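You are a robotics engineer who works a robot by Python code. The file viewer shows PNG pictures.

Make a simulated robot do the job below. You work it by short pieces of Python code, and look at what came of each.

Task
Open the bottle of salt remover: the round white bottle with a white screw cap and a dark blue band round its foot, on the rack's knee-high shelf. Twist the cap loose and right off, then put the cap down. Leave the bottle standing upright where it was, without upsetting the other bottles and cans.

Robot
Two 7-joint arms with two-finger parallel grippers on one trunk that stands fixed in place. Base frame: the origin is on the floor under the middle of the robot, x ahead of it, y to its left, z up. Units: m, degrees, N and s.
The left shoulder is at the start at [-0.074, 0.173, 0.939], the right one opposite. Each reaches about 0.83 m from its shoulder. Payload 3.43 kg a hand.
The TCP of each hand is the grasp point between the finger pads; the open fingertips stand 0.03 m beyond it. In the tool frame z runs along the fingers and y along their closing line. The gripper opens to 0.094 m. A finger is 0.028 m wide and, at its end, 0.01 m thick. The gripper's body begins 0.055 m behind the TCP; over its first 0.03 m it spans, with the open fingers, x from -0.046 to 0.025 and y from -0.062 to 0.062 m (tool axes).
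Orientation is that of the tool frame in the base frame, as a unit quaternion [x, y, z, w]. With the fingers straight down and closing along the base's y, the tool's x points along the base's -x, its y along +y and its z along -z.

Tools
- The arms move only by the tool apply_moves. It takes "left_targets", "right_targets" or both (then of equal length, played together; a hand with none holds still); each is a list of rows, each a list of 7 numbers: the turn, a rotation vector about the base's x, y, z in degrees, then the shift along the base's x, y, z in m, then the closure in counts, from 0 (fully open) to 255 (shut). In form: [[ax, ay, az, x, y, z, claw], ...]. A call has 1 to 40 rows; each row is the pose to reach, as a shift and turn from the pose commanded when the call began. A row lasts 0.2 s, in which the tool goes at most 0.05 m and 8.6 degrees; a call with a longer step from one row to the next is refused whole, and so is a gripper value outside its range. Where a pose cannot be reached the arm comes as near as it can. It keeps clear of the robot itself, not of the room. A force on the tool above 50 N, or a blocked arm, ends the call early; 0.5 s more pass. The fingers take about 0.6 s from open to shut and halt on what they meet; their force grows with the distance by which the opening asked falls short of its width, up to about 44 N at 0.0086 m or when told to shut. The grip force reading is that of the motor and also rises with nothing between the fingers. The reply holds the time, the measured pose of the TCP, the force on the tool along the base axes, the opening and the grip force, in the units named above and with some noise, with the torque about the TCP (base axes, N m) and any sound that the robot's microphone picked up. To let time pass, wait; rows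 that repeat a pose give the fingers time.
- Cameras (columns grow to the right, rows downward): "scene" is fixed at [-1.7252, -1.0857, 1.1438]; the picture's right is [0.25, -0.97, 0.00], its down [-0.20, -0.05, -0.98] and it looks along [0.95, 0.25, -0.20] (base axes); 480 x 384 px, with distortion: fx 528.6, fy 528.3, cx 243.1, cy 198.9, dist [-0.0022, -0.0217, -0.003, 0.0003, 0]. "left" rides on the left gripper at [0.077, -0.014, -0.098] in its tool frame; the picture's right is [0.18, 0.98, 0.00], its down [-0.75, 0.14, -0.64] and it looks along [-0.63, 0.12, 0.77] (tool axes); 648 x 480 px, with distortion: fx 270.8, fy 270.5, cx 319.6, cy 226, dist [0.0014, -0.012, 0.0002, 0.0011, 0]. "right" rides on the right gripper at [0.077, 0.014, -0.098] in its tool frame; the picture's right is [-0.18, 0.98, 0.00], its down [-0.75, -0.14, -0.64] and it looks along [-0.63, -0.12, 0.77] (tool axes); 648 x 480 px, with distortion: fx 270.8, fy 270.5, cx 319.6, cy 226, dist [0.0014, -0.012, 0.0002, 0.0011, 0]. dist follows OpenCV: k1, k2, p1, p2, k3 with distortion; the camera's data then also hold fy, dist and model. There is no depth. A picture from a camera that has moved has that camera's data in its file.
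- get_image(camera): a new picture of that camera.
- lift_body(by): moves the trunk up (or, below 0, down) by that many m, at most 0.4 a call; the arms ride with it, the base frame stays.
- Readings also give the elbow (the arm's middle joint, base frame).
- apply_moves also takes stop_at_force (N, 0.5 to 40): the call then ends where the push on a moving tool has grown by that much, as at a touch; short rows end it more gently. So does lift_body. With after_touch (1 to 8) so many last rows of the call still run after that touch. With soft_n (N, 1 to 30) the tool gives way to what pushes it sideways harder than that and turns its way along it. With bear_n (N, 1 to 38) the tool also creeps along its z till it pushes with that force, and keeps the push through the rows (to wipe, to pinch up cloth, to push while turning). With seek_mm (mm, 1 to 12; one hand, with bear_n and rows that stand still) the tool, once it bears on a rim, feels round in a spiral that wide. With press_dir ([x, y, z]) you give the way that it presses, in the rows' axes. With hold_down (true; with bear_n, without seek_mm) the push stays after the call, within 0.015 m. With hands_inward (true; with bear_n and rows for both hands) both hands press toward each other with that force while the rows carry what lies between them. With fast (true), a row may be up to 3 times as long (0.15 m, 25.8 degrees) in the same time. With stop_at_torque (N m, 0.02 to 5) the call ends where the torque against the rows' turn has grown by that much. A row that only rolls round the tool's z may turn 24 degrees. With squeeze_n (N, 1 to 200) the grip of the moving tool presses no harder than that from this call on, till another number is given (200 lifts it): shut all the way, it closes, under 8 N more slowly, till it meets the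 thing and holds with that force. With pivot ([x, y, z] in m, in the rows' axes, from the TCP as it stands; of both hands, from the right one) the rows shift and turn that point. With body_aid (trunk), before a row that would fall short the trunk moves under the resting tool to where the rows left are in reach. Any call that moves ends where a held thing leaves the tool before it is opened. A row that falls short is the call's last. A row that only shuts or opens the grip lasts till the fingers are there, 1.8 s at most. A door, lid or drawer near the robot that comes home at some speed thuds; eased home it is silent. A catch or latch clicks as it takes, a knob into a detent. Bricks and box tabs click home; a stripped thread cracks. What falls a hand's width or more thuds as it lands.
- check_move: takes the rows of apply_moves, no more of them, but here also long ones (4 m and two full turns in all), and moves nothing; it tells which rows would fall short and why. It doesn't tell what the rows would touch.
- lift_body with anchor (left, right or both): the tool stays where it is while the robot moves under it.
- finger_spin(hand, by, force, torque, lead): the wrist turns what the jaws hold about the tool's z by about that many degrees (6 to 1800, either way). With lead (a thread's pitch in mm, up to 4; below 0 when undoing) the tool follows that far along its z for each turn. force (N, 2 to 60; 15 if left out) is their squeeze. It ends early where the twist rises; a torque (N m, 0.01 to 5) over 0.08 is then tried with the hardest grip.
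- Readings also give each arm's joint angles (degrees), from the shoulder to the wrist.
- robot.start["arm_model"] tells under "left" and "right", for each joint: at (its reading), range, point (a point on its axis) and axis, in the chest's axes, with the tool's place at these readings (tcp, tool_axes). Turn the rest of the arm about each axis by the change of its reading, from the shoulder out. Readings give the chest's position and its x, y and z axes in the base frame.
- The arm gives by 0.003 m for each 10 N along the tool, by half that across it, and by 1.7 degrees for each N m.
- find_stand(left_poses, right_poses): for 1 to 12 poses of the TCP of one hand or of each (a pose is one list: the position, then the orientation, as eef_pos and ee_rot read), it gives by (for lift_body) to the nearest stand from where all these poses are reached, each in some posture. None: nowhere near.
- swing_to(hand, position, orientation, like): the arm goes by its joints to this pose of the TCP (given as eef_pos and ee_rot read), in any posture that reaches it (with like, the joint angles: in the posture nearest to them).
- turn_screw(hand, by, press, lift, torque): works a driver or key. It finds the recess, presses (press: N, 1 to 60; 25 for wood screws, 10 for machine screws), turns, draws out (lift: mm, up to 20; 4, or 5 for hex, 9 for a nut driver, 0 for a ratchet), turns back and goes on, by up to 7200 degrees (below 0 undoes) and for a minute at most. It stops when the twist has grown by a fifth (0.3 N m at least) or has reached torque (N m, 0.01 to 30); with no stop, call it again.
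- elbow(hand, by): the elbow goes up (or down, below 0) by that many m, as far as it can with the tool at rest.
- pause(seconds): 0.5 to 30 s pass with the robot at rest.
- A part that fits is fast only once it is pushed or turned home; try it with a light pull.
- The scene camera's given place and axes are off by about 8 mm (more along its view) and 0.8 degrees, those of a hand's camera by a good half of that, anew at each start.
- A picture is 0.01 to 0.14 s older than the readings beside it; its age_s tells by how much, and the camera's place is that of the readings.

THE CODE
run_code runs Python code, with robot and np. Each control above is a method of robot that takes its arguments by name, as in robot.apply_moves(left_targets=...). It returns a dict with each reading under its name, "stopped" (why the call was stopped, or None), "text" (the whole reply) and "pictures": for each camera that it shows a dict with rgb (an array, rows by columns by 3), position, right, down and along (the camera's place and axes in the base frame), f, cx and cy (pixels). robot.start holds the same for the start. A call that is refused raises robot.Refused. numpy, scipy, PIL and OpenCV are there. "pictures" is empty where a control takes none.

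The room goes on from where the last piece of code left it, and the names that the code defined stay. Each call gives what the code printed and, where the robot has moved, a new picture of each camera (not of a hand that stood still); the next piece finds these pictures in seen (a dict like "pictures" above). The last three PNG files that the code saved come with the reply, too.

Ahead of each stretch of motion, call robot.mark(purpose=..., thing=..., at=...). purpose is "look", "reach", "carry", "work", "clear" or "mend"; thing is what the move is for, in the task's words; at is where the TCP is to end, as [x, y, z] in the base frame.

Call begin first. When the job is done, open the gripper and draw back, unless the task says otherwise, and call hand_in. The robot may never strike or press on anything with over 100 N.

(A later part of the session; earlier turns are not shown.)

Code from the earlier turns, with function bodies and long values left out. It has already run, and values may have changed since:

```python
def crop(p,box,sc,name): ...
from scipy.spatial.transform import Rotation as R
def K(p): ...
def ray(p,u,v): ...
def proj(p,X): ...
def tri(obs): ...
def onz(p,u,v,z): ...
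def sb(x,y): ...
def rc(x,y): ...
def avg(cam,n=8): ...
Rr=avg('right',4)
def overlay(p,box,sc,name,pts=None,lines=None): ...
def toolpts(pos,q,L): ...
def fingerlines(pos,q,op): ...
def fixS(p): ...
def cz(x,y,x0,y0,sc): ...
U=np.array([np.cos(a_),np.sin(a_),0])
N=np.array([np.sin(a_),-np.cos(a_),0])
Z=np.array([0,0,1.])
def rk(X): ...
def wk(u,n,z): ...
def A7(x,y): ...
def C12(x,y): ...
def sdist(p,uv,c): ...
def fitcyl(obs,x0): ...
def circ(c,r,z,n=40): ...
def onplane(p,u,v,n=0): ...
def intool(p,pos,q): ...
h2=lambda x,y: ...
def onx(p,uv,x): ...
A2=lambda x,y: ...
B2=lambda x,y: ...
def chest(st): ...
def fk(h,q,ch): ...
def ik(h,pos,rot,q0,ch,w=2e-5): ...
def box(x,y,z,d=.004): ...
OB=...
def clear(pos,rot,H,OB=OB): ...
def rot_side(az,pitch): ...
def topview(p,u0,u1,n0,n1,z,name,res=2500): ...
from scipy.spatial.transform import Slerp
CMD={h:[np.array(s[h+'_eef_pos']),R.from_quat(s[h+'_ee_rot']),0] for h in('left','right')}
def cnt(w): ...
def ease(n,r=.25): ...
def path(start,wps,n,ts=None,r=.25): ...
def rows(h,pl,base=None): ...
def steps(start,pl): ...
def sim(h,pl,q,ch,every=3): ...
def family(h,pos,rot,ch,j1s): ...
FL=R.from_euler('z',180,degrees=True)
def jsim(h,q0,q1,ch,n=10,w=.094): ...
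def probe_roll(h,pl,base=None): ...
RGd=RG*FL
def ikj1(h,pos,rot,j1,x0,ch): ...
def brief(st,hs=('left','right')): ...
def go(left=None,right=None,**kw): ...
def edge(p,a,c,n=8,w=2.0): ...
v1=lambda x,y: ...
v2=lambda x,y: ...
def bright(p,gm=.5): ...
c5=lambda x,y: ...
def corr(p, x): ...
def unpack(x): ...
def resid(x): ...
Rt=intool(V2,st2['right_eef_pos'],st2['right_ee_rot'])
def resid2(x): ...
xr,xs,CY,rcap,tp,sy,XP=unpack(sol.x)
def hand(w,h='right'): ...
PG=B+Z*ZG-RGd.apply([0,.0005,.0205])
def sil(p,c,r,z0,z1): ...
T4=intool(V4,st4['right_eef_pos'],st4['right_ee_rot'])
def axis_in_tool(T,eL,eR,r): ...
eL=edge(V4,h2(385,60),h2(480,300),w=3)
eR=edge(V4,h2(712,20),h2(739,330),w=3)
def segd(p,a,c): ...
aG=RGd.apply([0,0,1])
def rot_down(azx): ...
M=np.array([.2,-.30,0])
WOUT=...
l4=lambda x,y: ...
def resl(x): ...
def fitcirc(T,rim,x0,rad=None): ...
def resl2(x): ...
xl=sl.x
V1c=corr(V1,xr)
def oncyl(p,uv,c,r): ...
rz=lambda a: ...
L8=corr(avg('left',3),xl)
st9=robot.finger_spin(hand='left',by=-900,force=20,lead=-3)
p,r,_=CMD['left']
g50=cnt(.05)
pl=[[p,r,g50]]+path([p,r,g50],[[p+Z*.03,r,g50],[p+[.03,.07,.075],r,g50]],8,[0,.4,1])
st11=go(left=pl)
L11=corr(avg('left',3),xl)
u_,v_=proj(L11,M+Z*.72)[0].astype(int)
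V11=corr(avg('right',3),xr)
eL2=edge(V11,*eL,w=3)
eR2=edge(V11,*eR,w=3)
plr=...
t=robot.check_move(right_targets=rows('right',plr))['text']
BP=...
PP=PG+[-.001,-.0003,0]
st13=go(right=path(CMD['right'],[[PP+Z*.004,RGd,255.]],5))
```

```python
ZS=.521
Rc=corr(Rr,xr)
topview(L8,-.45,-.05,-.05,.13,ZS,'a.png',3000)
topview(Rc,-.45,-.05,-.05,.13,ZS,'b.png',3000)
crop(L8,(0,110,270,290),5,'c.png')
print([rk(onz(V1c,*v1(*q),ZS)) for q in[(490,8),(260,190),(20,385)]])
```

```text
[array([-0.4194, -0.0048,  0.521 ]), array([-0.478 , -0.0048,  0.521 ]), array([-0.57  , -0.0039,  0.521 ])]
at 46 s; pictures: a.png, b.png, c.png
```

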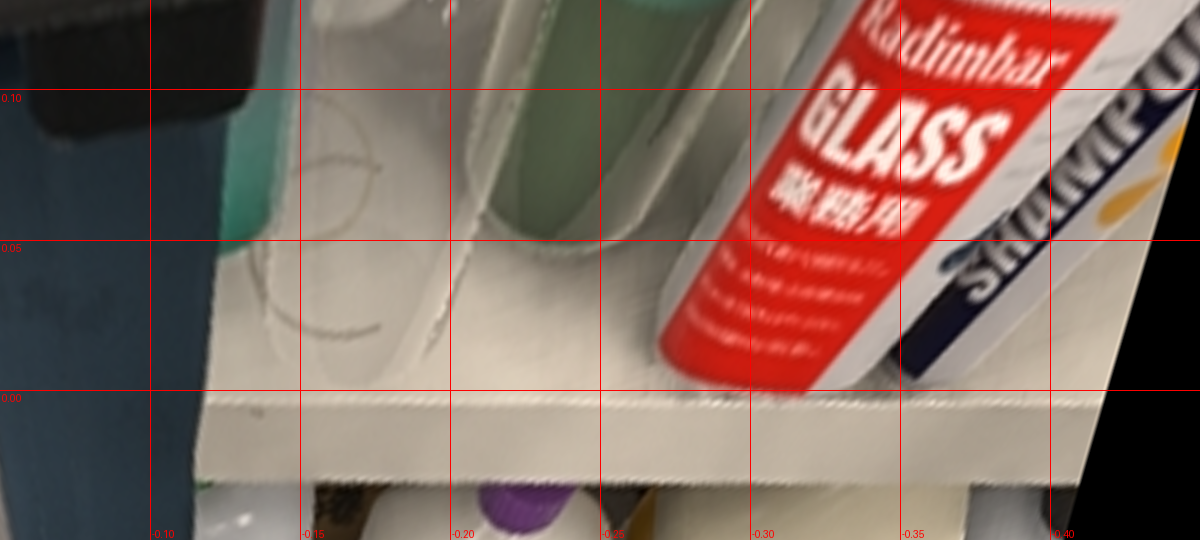

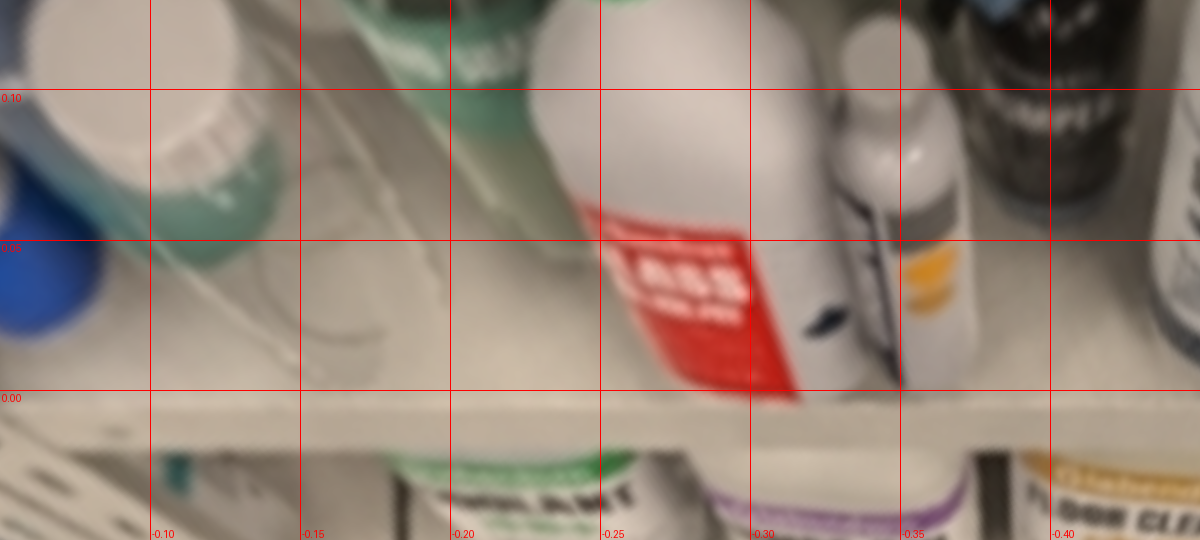

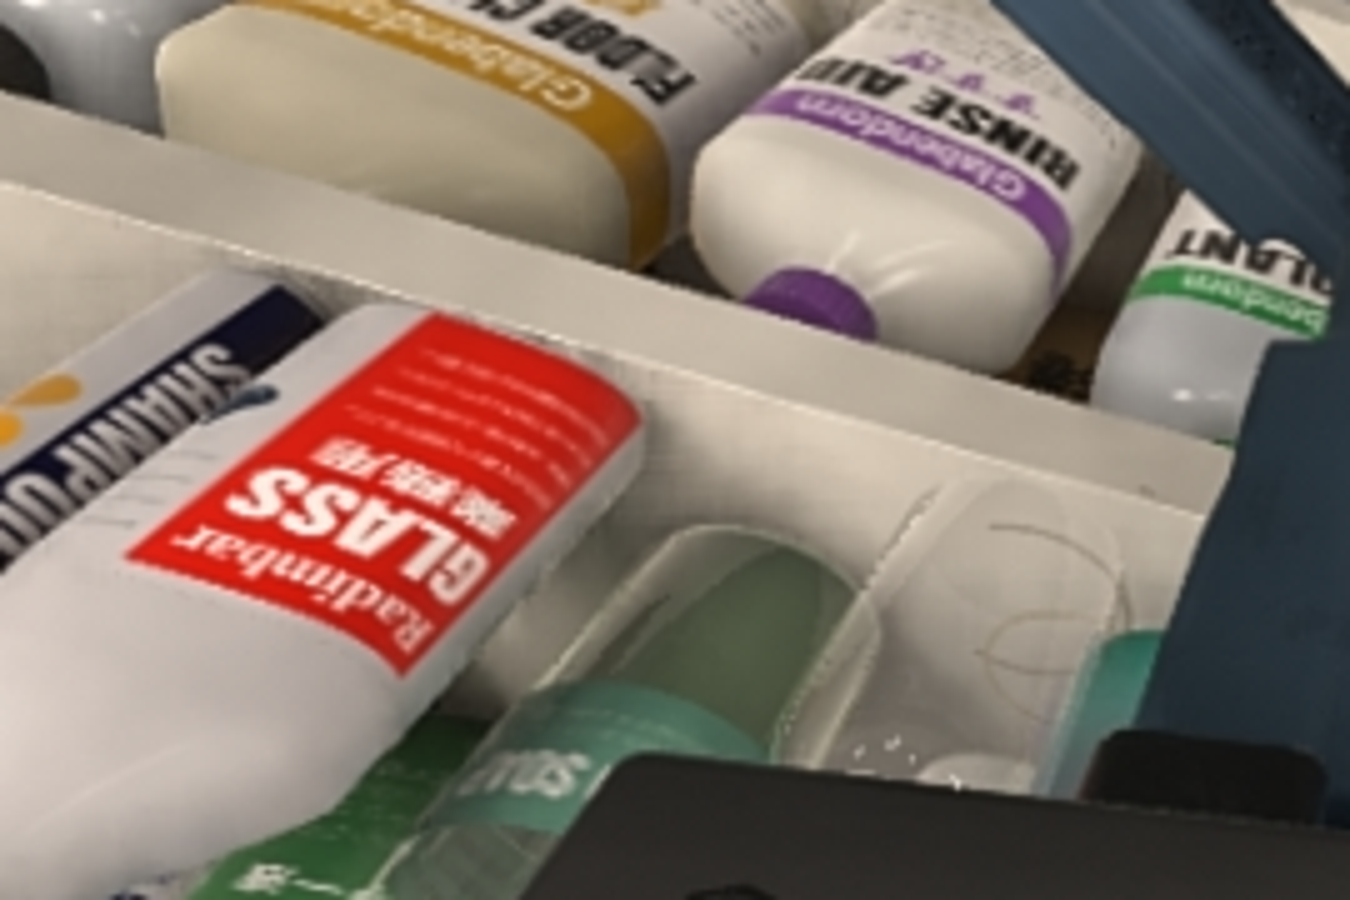

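```python
p,r,_=CMD['right'];Bn=p+r.apply([0,0,.0185]);Bn[2]=0;print(Bn,rk(Bn))
RC=rot_side(-44.6-28,12)*FL;CT=np.array([0,0,.021]);PCAP=Bn+Z*.7126-RC.apply(CT)
OB['jar']=(-.170,.026,.026,.652);OB['soap']=(-.234,.073,.029,.72);OB['spray']=(-.322,.018,.021,.69);OB['spray2']=(-.289,.018,.021,.69);OB['sprayneck']=(-.306,.015,.018,.77);OB['head']=(-.33,.016,.013,.77);OB['nozzle']=(-.27,.012,.012,.77)
OBS=dict(OB,salt=(*rk(Bn)[:2],.029,.672),shoulder=(*rk(Bn)[:2],.022,.686),cap=(*rk(Bn)[:2],.016,.715))
g66=cnt(.066)
pl=[[p,r,g66]]+path([p,r,g66],[[p+Z*.03-aG*.007,r,g66],[p+Z*.065-aG*.007,Slerp([0,1],R.concatenate([r,RC]))(.6),cnt(.062)],[PCAP,RC,cnt(.046)]],10,[0,.3,.7,1])
for a,c_,gq in pl:
    c=clear(a,c_,hand(.094*(1-gq/255)+.001),OBS);print({k:v for k,v in c.items() if v<15})
t=robot.check_move(right_targets=rows('right',pl))['text'];print(t)
if t=='every row is in reach':
    robot.mark(purpose="clear",thing="bottle of salt remover",at=[float(v) for v in p])
    st15=go(right=pl[:1])
    if st15['right_opening']>.063:
        robot.mark(purpose="reach",thing="white screw cap",at=[float(v) for v in PCAP])
        st16=go(right=pl[1:]);print(PCAP)
        V16=corr(avg('right',3),xr);SV16=corr(fixS(avg('scene',3)),xs)
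        TRc=corr(Rt,xr)
        def handcam(rgb,st):
            r=R.from_quat(st['right_ee_rot']);q=dict(TRc,rgb=rgb);q['position']=st['right_eef_pos']+r.apply(TRc['position'])
            for k in('right','down','along'):q[k]=r.apply(TRc[k])
            return q
        V16=handcam(V16['rgb'],st16)
        overlay(bright(V16,.7),(220,80,420,290),5.5,'a.png',lines=[circ(Bn,.0158,.693),circ(Bn,.0158,.7135)])
        crop(SV16,(215,185,315,285),11,'b.png')
```

```text
[ 0.0902 -0.7356  0.    ] [-0.4604  0.0283  0.    ]
{'green': 4.8, 'small': 3.9, 'smallcap': 9.9, 'black': 8.3, 'salt': 4.5, 'shoulder': 11.5}
{'green': 5.6, 'small': 3.8, 'smallcap': 9.8, 'black': 8.3, 'salt': 4.5, 'shoulder': 11.5}
{'green': 8.2, 'small': 3.9, 'smallcap': 9.9, 'black': 8.3, 'salt': 4.4, 'shoulder': 11.4}
{'green': 11.3, 'small': 3.9, 'smallcap': 9.9, 'black': 8.4, 'salt': 4.4, 'shoulder': 11.4}
{'green': 10.7, 'small': 6.0, 'smallcap': 11.2, 'black': 8.4, 'salt': 3.7, 'shoulder': 10.7}
{'green': 9.1, 'small': 13.9, 'smallcap': 13.8, 'black': 8.1, 'salt': 2.1, 'shoulder': 9.0}
{'green': 7.7, 'black': 7.8, 'salt': 6.9, 'shoulder': 7.6, 'cap': 13.5}
{'green': 6.9, 'black': 9.1, 'salt': 14.7, 'shoulder': 5.1, 'cap': 10.9}
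{'green': 5.2, 'black': 13.1, 'shoulder': 7.7, 'cap': 8.6}
{'green': 3.8, 'shoulder': 10.4, 'cap': 7.8}
{'green': 3.5, 'shoulder': 11.3, 'cap': 7.5}
every row is in reach
t 46.5 stopped None
left [0.2291, -0.228, 0.822] [0.843, -0.538, -0.002, 0.0] F [0.1, 0.3, 0.7] T [0.0, 0.01, 0.01] op 0.0497 0.0 [-79.2, 57.9, -37.8, 82.9, 13.4, 57.4, 158.5] [0.041, -0.0392, 1.1608]
right [0.0881, -0.7174, 0.636] [0.469, 0.528, -0.469, 0.53] F [0.4, 0.4, -0.4] T [-0.01, -0.02, 0.01] op 0.0662 0.0 [95.3, 74.1, 42.7, 93.2, -12.4, -89.4, -31.3] [-0.0904, -0.4935, 0.8946]
  | right joints allow a turn about the tool's z of: [240.0, -210.0]
t 48.9 stopped None
left [0.2291, -0.228, 0.8221] [0.843, -0.538, -0.002, 0.0] F [-0.1, 0.2, 0.6] T [-0.04, 0.02, -0.02] op 0.0497 0.2 [-79.3, 57.8, -37.8, 82.9, 13.4, 57.5, 158.5] [0.0419, -0.0366, 1.1587]
right [0.0842, -0.7163, 0.7171] [0.46, 0.627, -0.372, 0.507] F [-0.3, 0.1, -0.2] T [0.02, -0.02, 0.02] op 0.047 0.0 [107.8, 53.5, 47.7, 111.7, -9.6, -70.3, -29.1] [-0.1189, -0.4846, 1.0211]
  | right joints allow a turn about the tool's z of: [280.0, -230.0]
[ 0.084 -0.716  0.717]
at 49 s; pictures: scene, right, a.png, b.png
```

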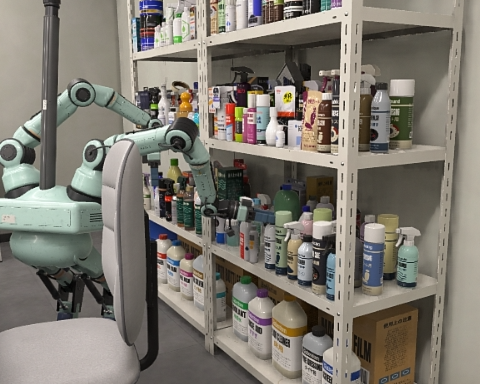

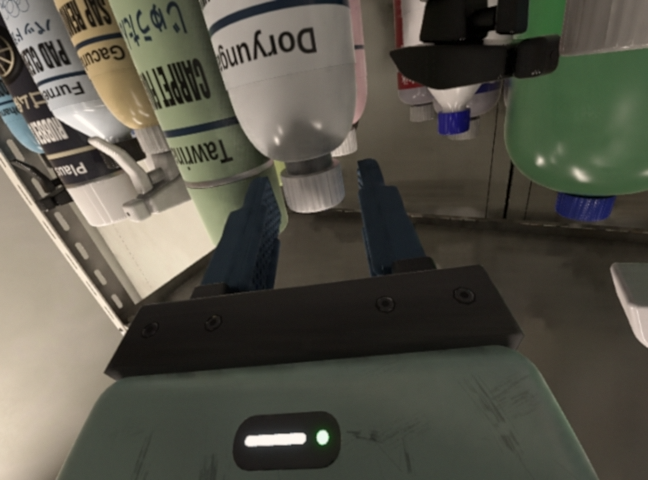

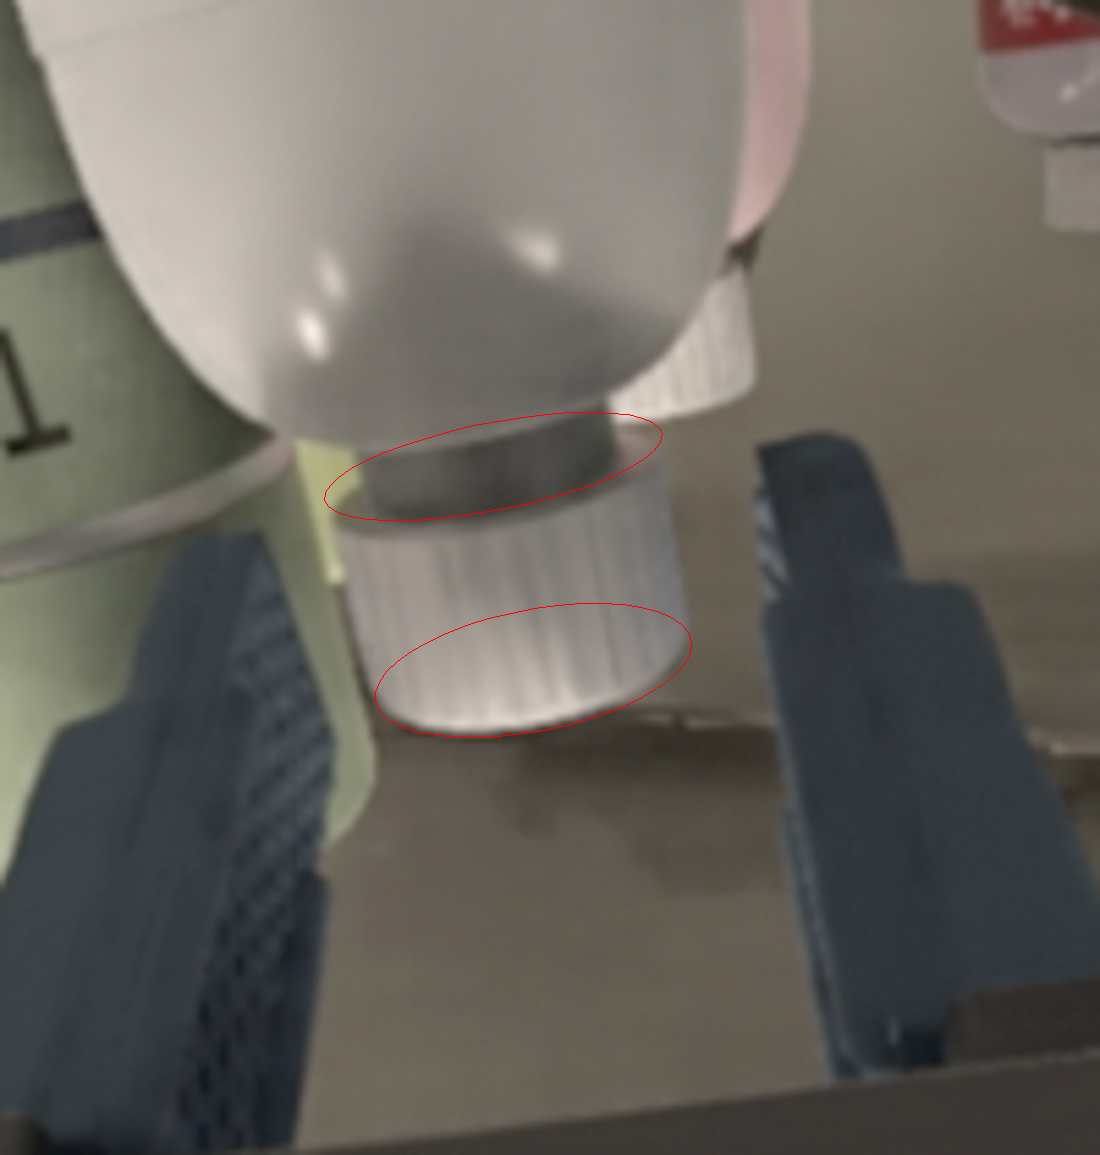

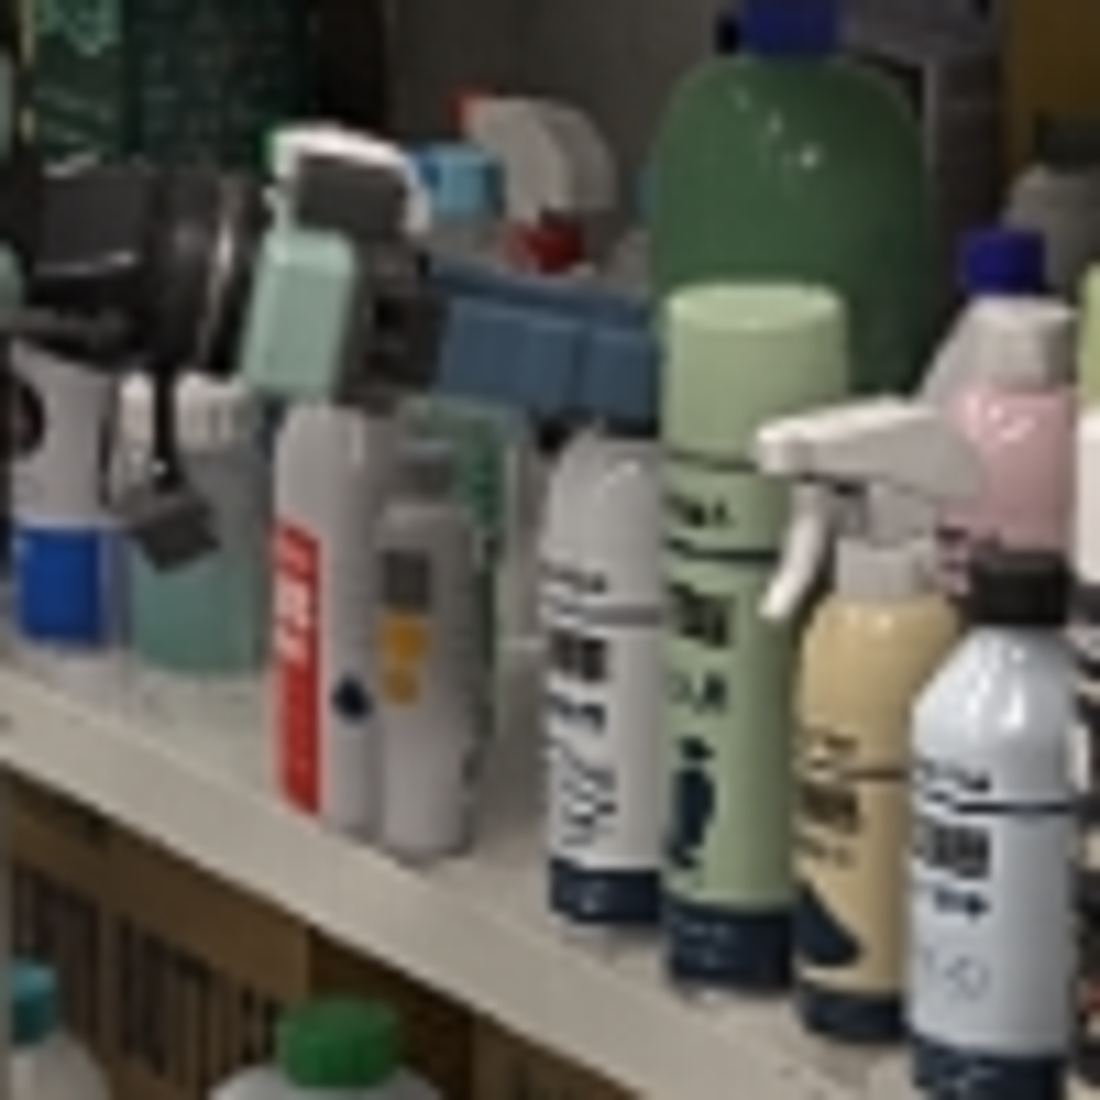

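```python
PC2=PCAP+Z*.0015
robot.mark(purpose="work",thing="white screw cap",at=[float(v) for v in PC2+Z*.026])
st17=go(right=[[PC2,RC,cnt(.04)],[PC2,RC,255.]],squeeze_n=15)
if .027<st17['right_opening']<.034:
    st18=go(right=[[PC2+Z*z,RC,255.] for z in(.002,.005,.009,.014,.019,.023,.026)],stop_at_force=2.5)
    V18=handcam(avg('right',3)['rgb'],st18);SV18=corr(fixS(avg('scene',3)),xs)
    crop(bright(V18,.7),(200,20,440,290),4.2,'a.png');crop(SV18,(215,185,315,285),11,'b.png')
```

```text
t 50.4 stopped None
left [0.2291, -0.228, 0.822] [0.843, -0.538, -0.002, 0.0] F [-0.7, -0.4, 0.1] T [0.04, -0.01, 0.0] op 0.0497 0.0 [-79.3, 57.8, -37.8, 82.9, 13.4, 57.5, 158.5] [0.0419, -0.0366, 1.1587]
right [0.0838, -0.7167, 0.7196] [0.46, 0.627, -0.372, 0.507] F [-0.4, 0.3, -0.6] T [-0.01, 0.0, 0.0] op 0.0312 12.7 [107.9, 53.3, 47.7, 111.9, -9.5, -70.2, -29.0] [-0.1204, -0.4852, 1.0223]
  | right joints allow a turn about the tool's z of: [280.0, -230.0]
t 51.4 stopped stopped in row 2 (right hand): the force on the tool changed by as much as was asked; the commanded pose now lies on the row's line, as far along as the tool got
left [0.2291, -0.228, 0.822] [0.843, -0.538, -0.002, 0.0] F [0.5, 0.1, 0.0] T [-0.03, 0.02, 0.01] op 0.0497 0.1 [-79.3, 57.8, -37.8, 82.9, 13.4, 57.5, 158.5] [0.0419, -0.0366, 1.1587]
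right [0.0837, -0.7167, 0.7198] [0.46, 0.627, -0.372, 0.507] F [0.2, 0.3, -0.4] T [-0.03, -0.03, 0.03] op 0.0309 12.8 [107.8, 53.2, 47.6, 111.9, -9.5, -70.2, -28.9] [-0.1204, -0.4852, 1.0223]
  | right joints allow a turn about the tool's z of: [280.0, -230.0]
  | stopped in row 2 (right hand): the force on the tool changed by as much as was asked; the commanded pose now lies on the row's line, as far along as the tool got
at 51 s; pictures: scene, right, a.png, b.png
```

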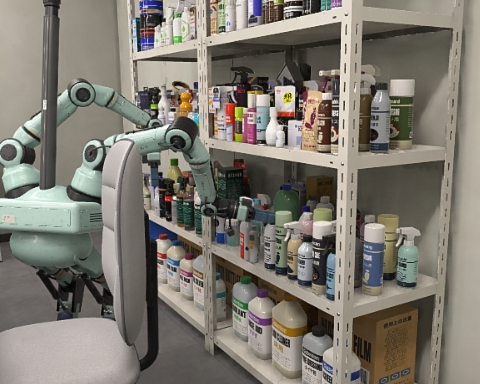

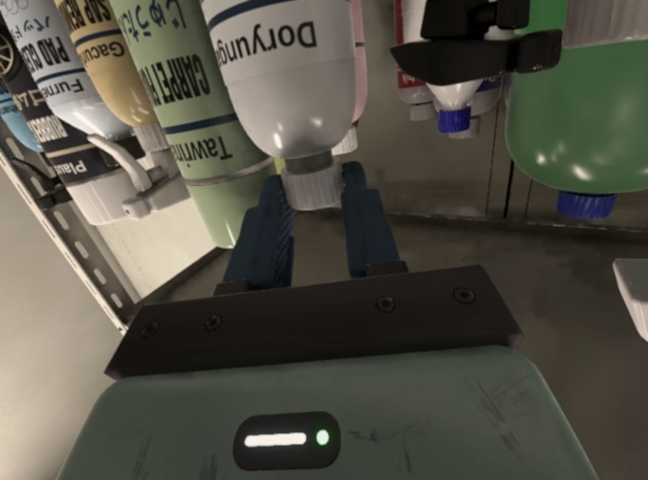

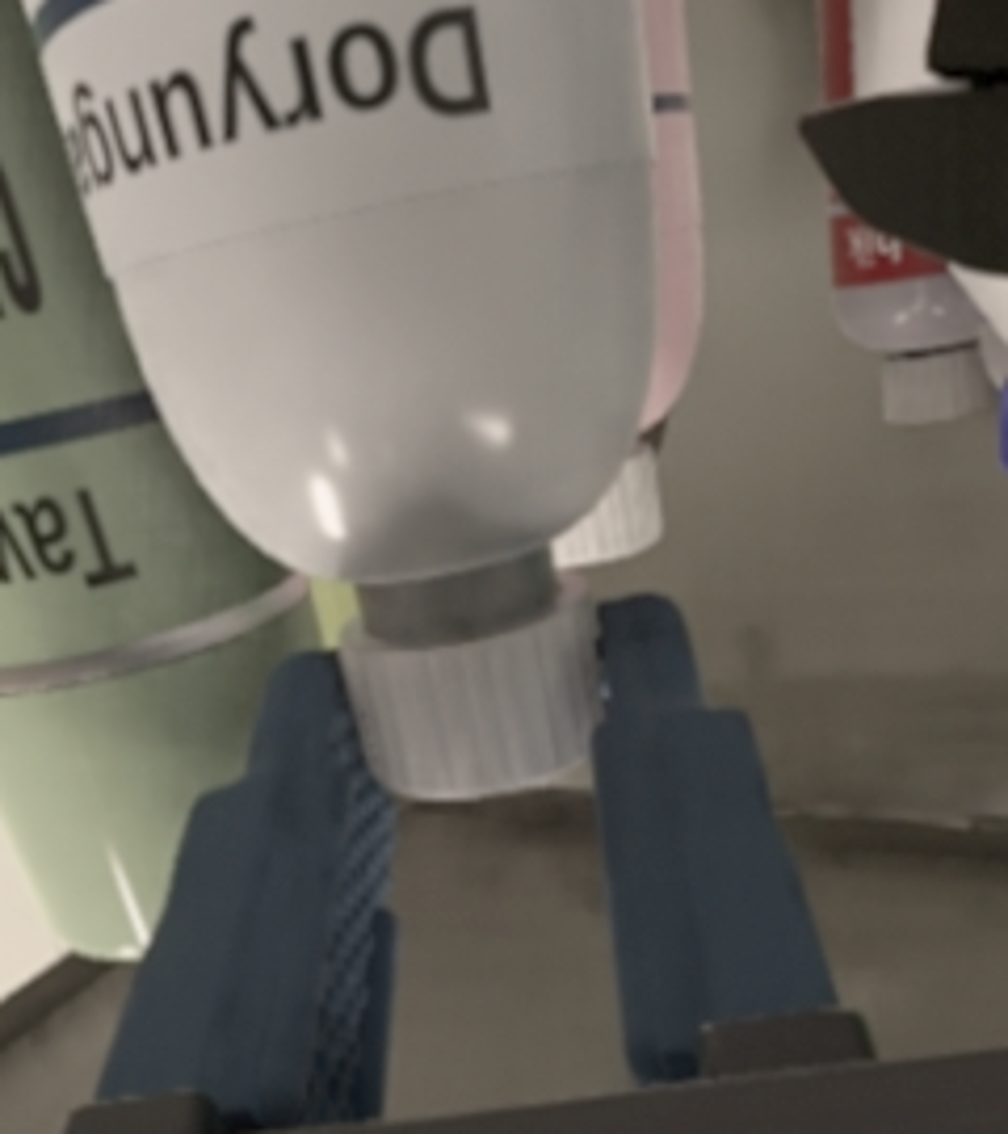

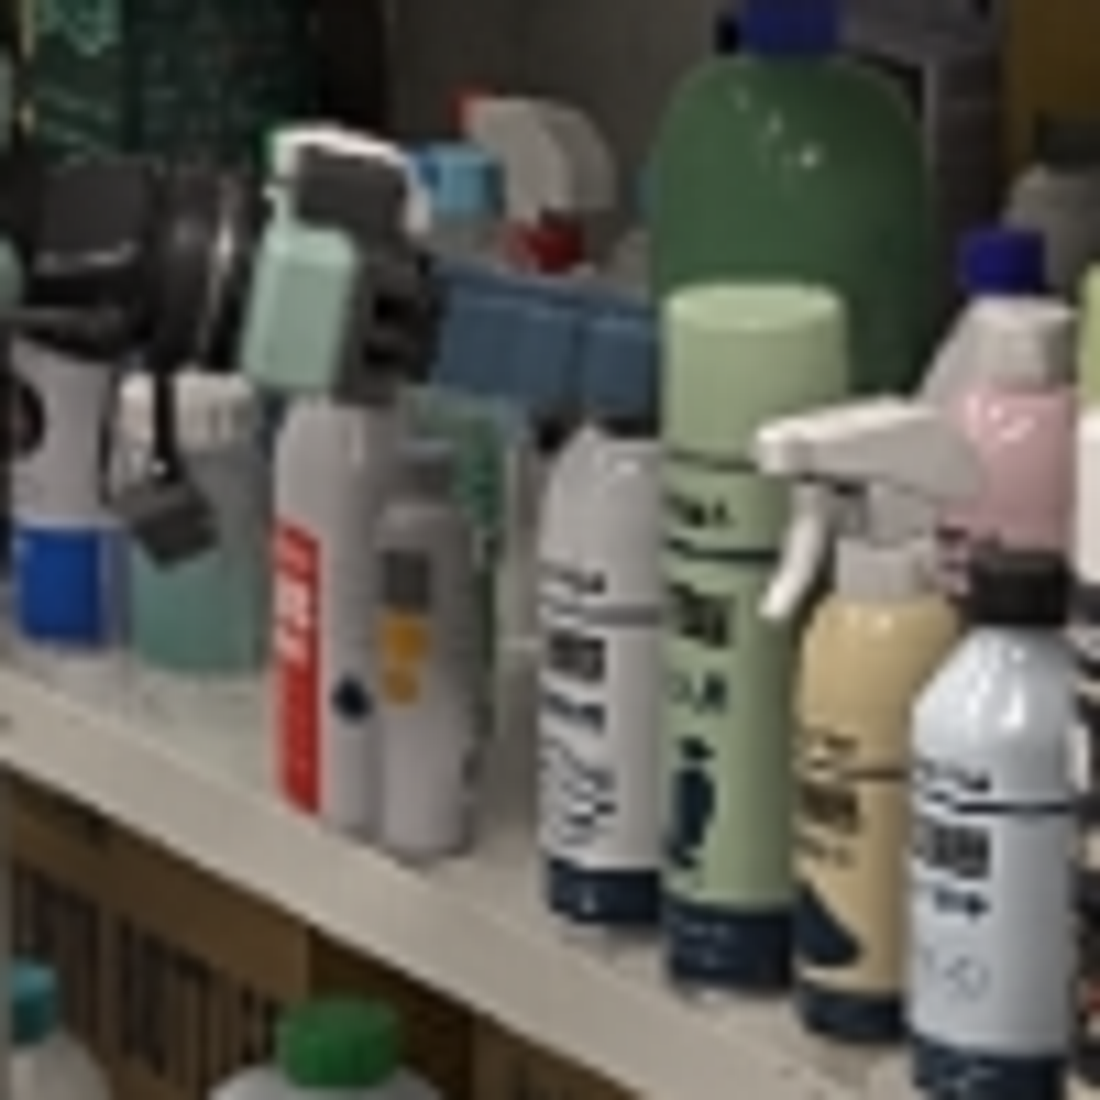

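```python
p,r,_=CMD['right'];cc=p+r.apply(CT)
def about(a,dz=0): return [cc+rz(a).apply(p-cc)+Z*dz,rz(a)*r,255.]
pl=[about(a,dz) for a,dz in[(2,-.0008),(7,-.0012),(14,-.0012),(21,-.001),(27,-.001),(30,-.0005)]]
OB['sap']=(-.59,.0,.03,.74)
for a,c_,gq in pl: print({k:v for k,v in clear(a,c_,hand(.032)).items() if v<20})
t=robot.check_move(right_targets=rows('right',pl))['text'];print(t)
if t=='every row is in reach':
    robot.mark(purpose="work",thing="white screw cap",at=[float(v) for v in pl[-1][0]])
    st19=go(right=pl)
    V19=handcam(avg('right',3)['rgb'],st19);SV19=corr(fixS(avg('scene',3)),xs)
    crop(bright(V19,.7),(200,0,440,270),4.2,'a.png');crop(SV19,(215,185,315,285),11,'b.png')
```

```text
{'green': 8.1}
{'green': 7.9}
{'green': 8.2}
{'green': 9.3}
{'green': 10.2}
{'green': 9.5}
every row is in reach
t 53.1 stopped None
left [0.2289, -0.2277, 0.8221] [0.843, -0.538, -0.002, 0.0] F [0.0, -0.3, 0.6] T [0.0, 0.01, 0.01] op 0.0497 0.1 [-79.3, 57.8, -37.8, 82.9, 13.4, 57.5, 158.5] [0.0419, -0.0366, 1.1587]
right [0.073, -0.7232, 0.719] [0.283, 0.723, -0.229, 0.587] F [-1.3, -0.8, 4.3] T [-0.02, -0.02, -0.07] op 0.0309 12.5 [115.7, 54.1, 42.0, 100.9, -58.5, -54.0, -1.6] [-0.1584, -0.4759, 1.024]
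  | right joints allow a turn about the tool's z of: [190.0, -190.0]
at 53 s; pictures: scene, right, a.png, b.png
```

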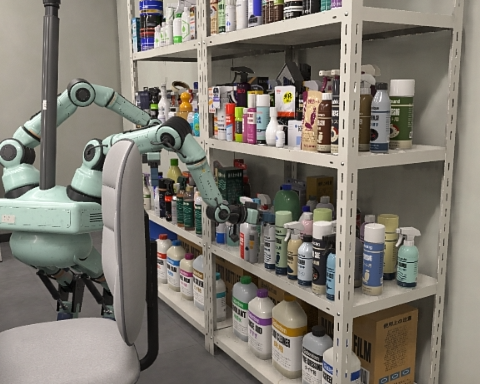

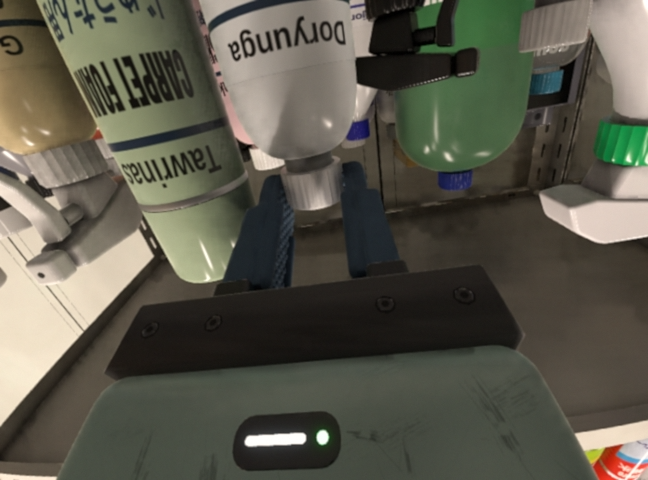

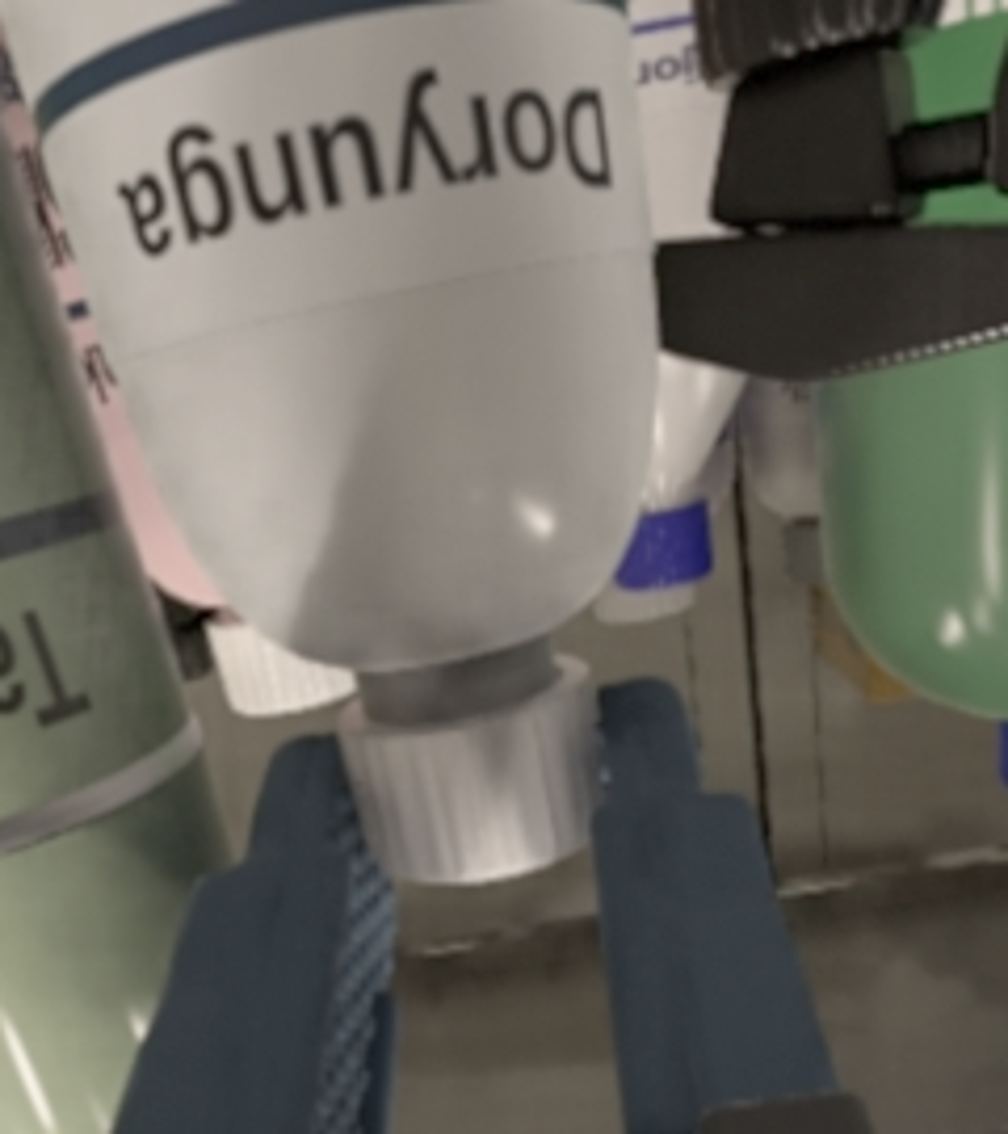

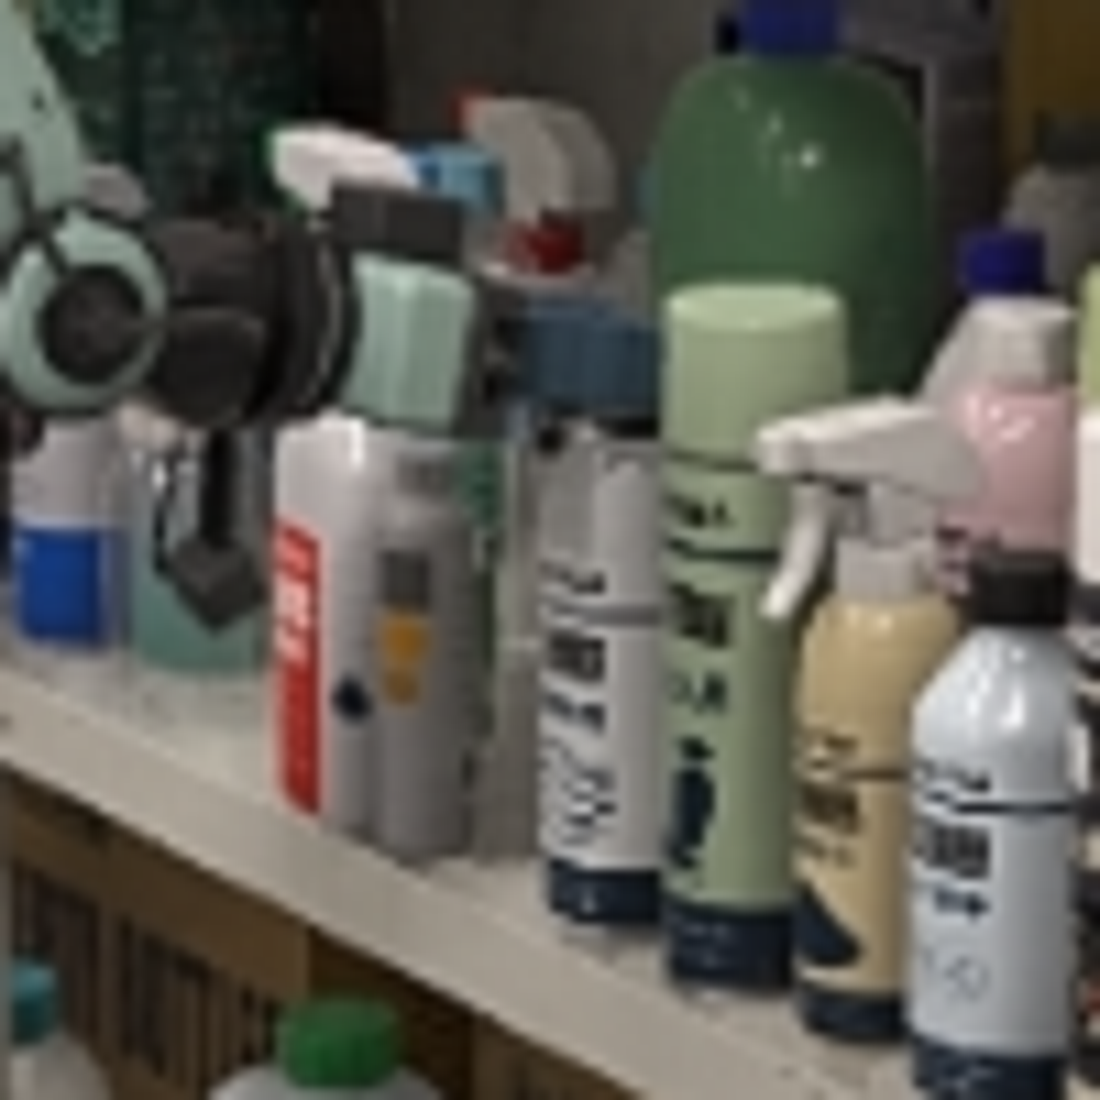

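```python
p,r,_=CMD['right']
st20=go(right=[[p+Z*z,r,255.] for z in(.0015,.003,.0045,.0045,.0045)])
V20=handcam(avg('right',3)['rgb'],st20)
crop(bright(V20,.7),(200,0,440,270),4.2,'a.png')
```

```text
t 54.2 stopped None
left [0.2291, -0.228, 0.822] [0.843, -0.538, -0.002, 0.0] F [-0.6, 0.7, 0.8] T [-0.01, -0.04, 0.01] op 0.0497 0.1 [-79.3, 57.8, -37.8, 82.9, 13.4, 57.5, 158.5] [0.0419, -0.0366, 1.1587]
right [0.0742, -0.7227, 0.7203] [0.284, 0.723, -0.23, 0.587] F [-1.0, -0.3, 0.4] T [-0.02, 0.01, 0.02] op 0.0309 12.1 [115.8, 53.5, 42.1, 101.2, -58.2, -53.9, -1.4] [-0.1579, -0.4742, 1.0293]
  | right joints allow a turn about the tool's z of: [190.0, -190.0]
at 54 s; pictures: scene, right, a.png
```

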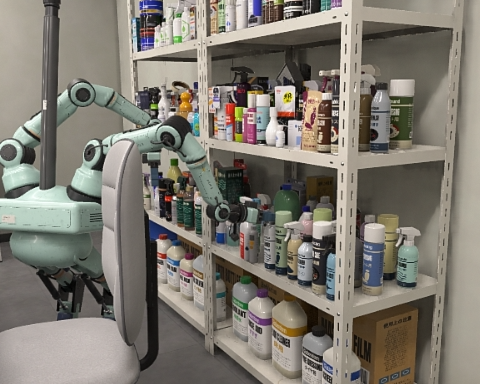

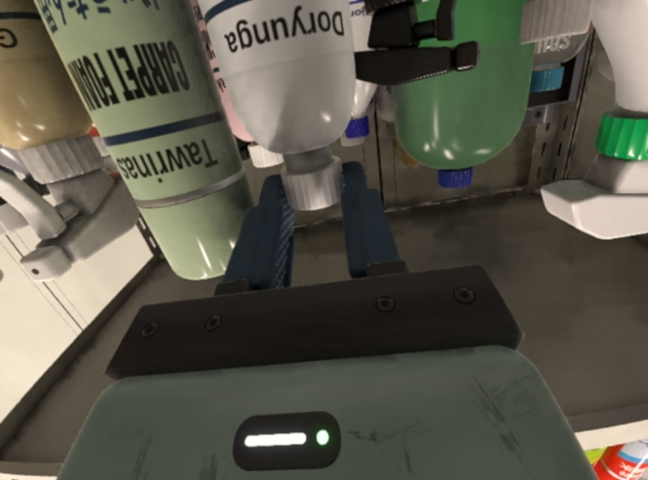

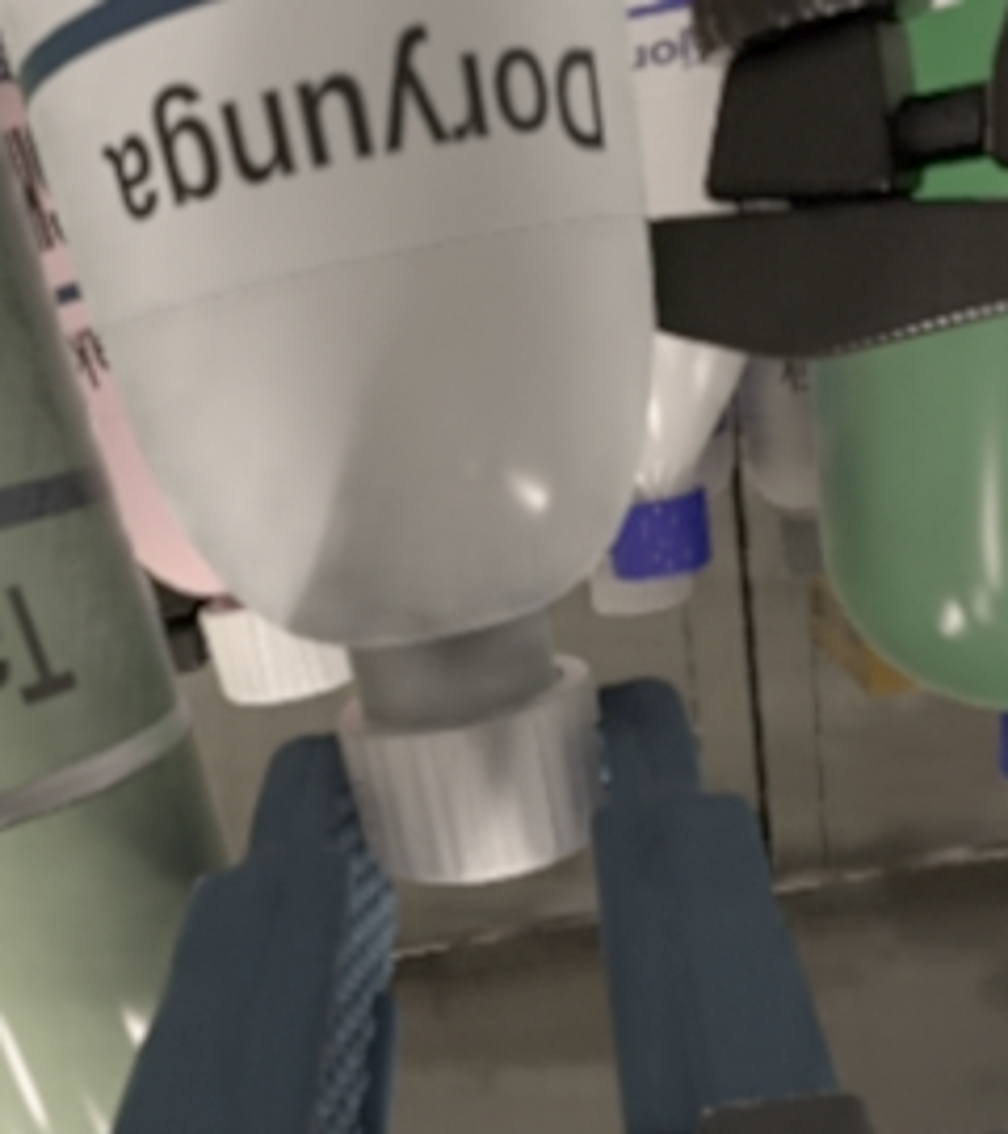

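```python
p,r,_=CMD['right']
RP=rot_side(-44.6,12)*FL;CP=wk(-.232,.020,0)
PPL=CP-RP.apply(CT)*[1,1,0]+Z*.5455
up=[p+Z*.023,r,255.]
pl0=[[p+Z*z,r,255.] for z in(.003,.008,.013,.018,.023)]
pl=path(up,[[p+Z*.022-N*.06+U*.01,r,255.],[(p+PPL)/2+Z*.012-N*.085,RP,255.],[PPL+Z*.022-N*.055,RP,255.]],16,[0,.2,.6,1])
print(steps(up,pl));OB['salt']=(*rk(Bn)[:2],.029,.71)
sim('right',pl+[[PPL+Z*.01,RP,168],[PPL,RP,168]],st20['right_joint angles'],chest(st20),2)
t=robot.check_move(right_targets=rows('right',pl0+pl+[[PPL+Z*.01,RP,255],[PPL,RP,255]]))['text'];print(t)
if t=='every row is in reach':
    st21=go(right=pl0,stop_at_force=2.5)
    if not st21['stopped']:
        V21=handcam(avg('right',2)['rgb'],st21);crop(bright(V21,.7),(200,0,440,270),4.2,'a.png')
```

```text
(np.float64(0.036583069976753625), np.float64(0.43080181075881724))
1 [120.  49.  43. 106. -59. -55.   0.] err 0.0000 elb [-0.16 -0.46  1.06] wr [-0.08 -0.58  0.79] maxn 0.025 clr 16.8
3 [124.  48.  42. 113. -60. -59.  -2.] err 0.0000 elb [-0.18 -0.45  1.07] wr [-0.11 -0.55  0.79] maxn -0.013 clr 24.2
5 [123.  50.  41. 120. -56. -64. -12.] err 0.0000 elb [-0.18 -0.46  1.05] wr [-0.1  -0.5   0.77] maxn -0.037 clr 46.0
7 [117.  60.  39. 122. -52. -70. -24.] err 0.0000 elb [-0.18 -0.48  1.  ] wr [-0.07 -0.46  0.72] maxn -0.047 clr 48.5
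9 [110.  68.  38. 121. -49. -75. -33.] err 0.0000 elb [-0.16 -0.49  0.94] wr [-0.04 -0.42  0.67] maxn -0.049 clr 45.8
11 [103.  76.  38. 118. -46. -78. -39.] err 0.0000 elb [-0.14 -0.49  0.89] wr [ 0.   -0.4   0.64] maxn -0.041 clr 38.0
13 [ 98.  81.  39. 114. -43. -80. -43.] err 0.0000 elb [-0.11 -0.49  0.86] wr [ 0.04 -0.38  0.62] maxn -0.029 clr 31.4
15 [ 96.  83.  39. 112. -42. -80. -44.] err 0.0000 elb [-0.1  -0.48  0.85] wr [ 0.05 -0.37  0.61] maxn -0.023 clr 33.0
17 [ 91.  84.  42. 100. -39. -73. -40.] err 0.0000 elb [-0.07 -0.48  0.83] wr [ 0.09 -0.41  0.59] maxn 0.032 clr -1.9
every row is in reach
t 55.7 stopped None
left [0.2292, -0.2279, 0.8221] [0.843, -0.538, -0.002, 0.0] F [0.0, 0.2, -0.4] T [0.05, 0.01, -0.01] op 0.0497 0.3 [-79.3, 57.8, -37.8, 82.9, 13.4, 57.5, 158.5] [0.0425, -0.0395, 1.1575]
right [0.0733, -0.721, 0.7442] [0.284, 0.723, -0.23, 0.587] F [-0.7, 0.1, -0.1] T [-0.01, 0.02, 0.02] op 0.0309 12.8 [114.4, 47.8, 38.3, 103.7, -56.5, -56.4, 2.3] [-0.1403, -0.4733, 1.0555]
  | right joints allow a turn about the tool's z of: [180.0, -190.0]
at 56 s; pictures: scene, right, a.png
```

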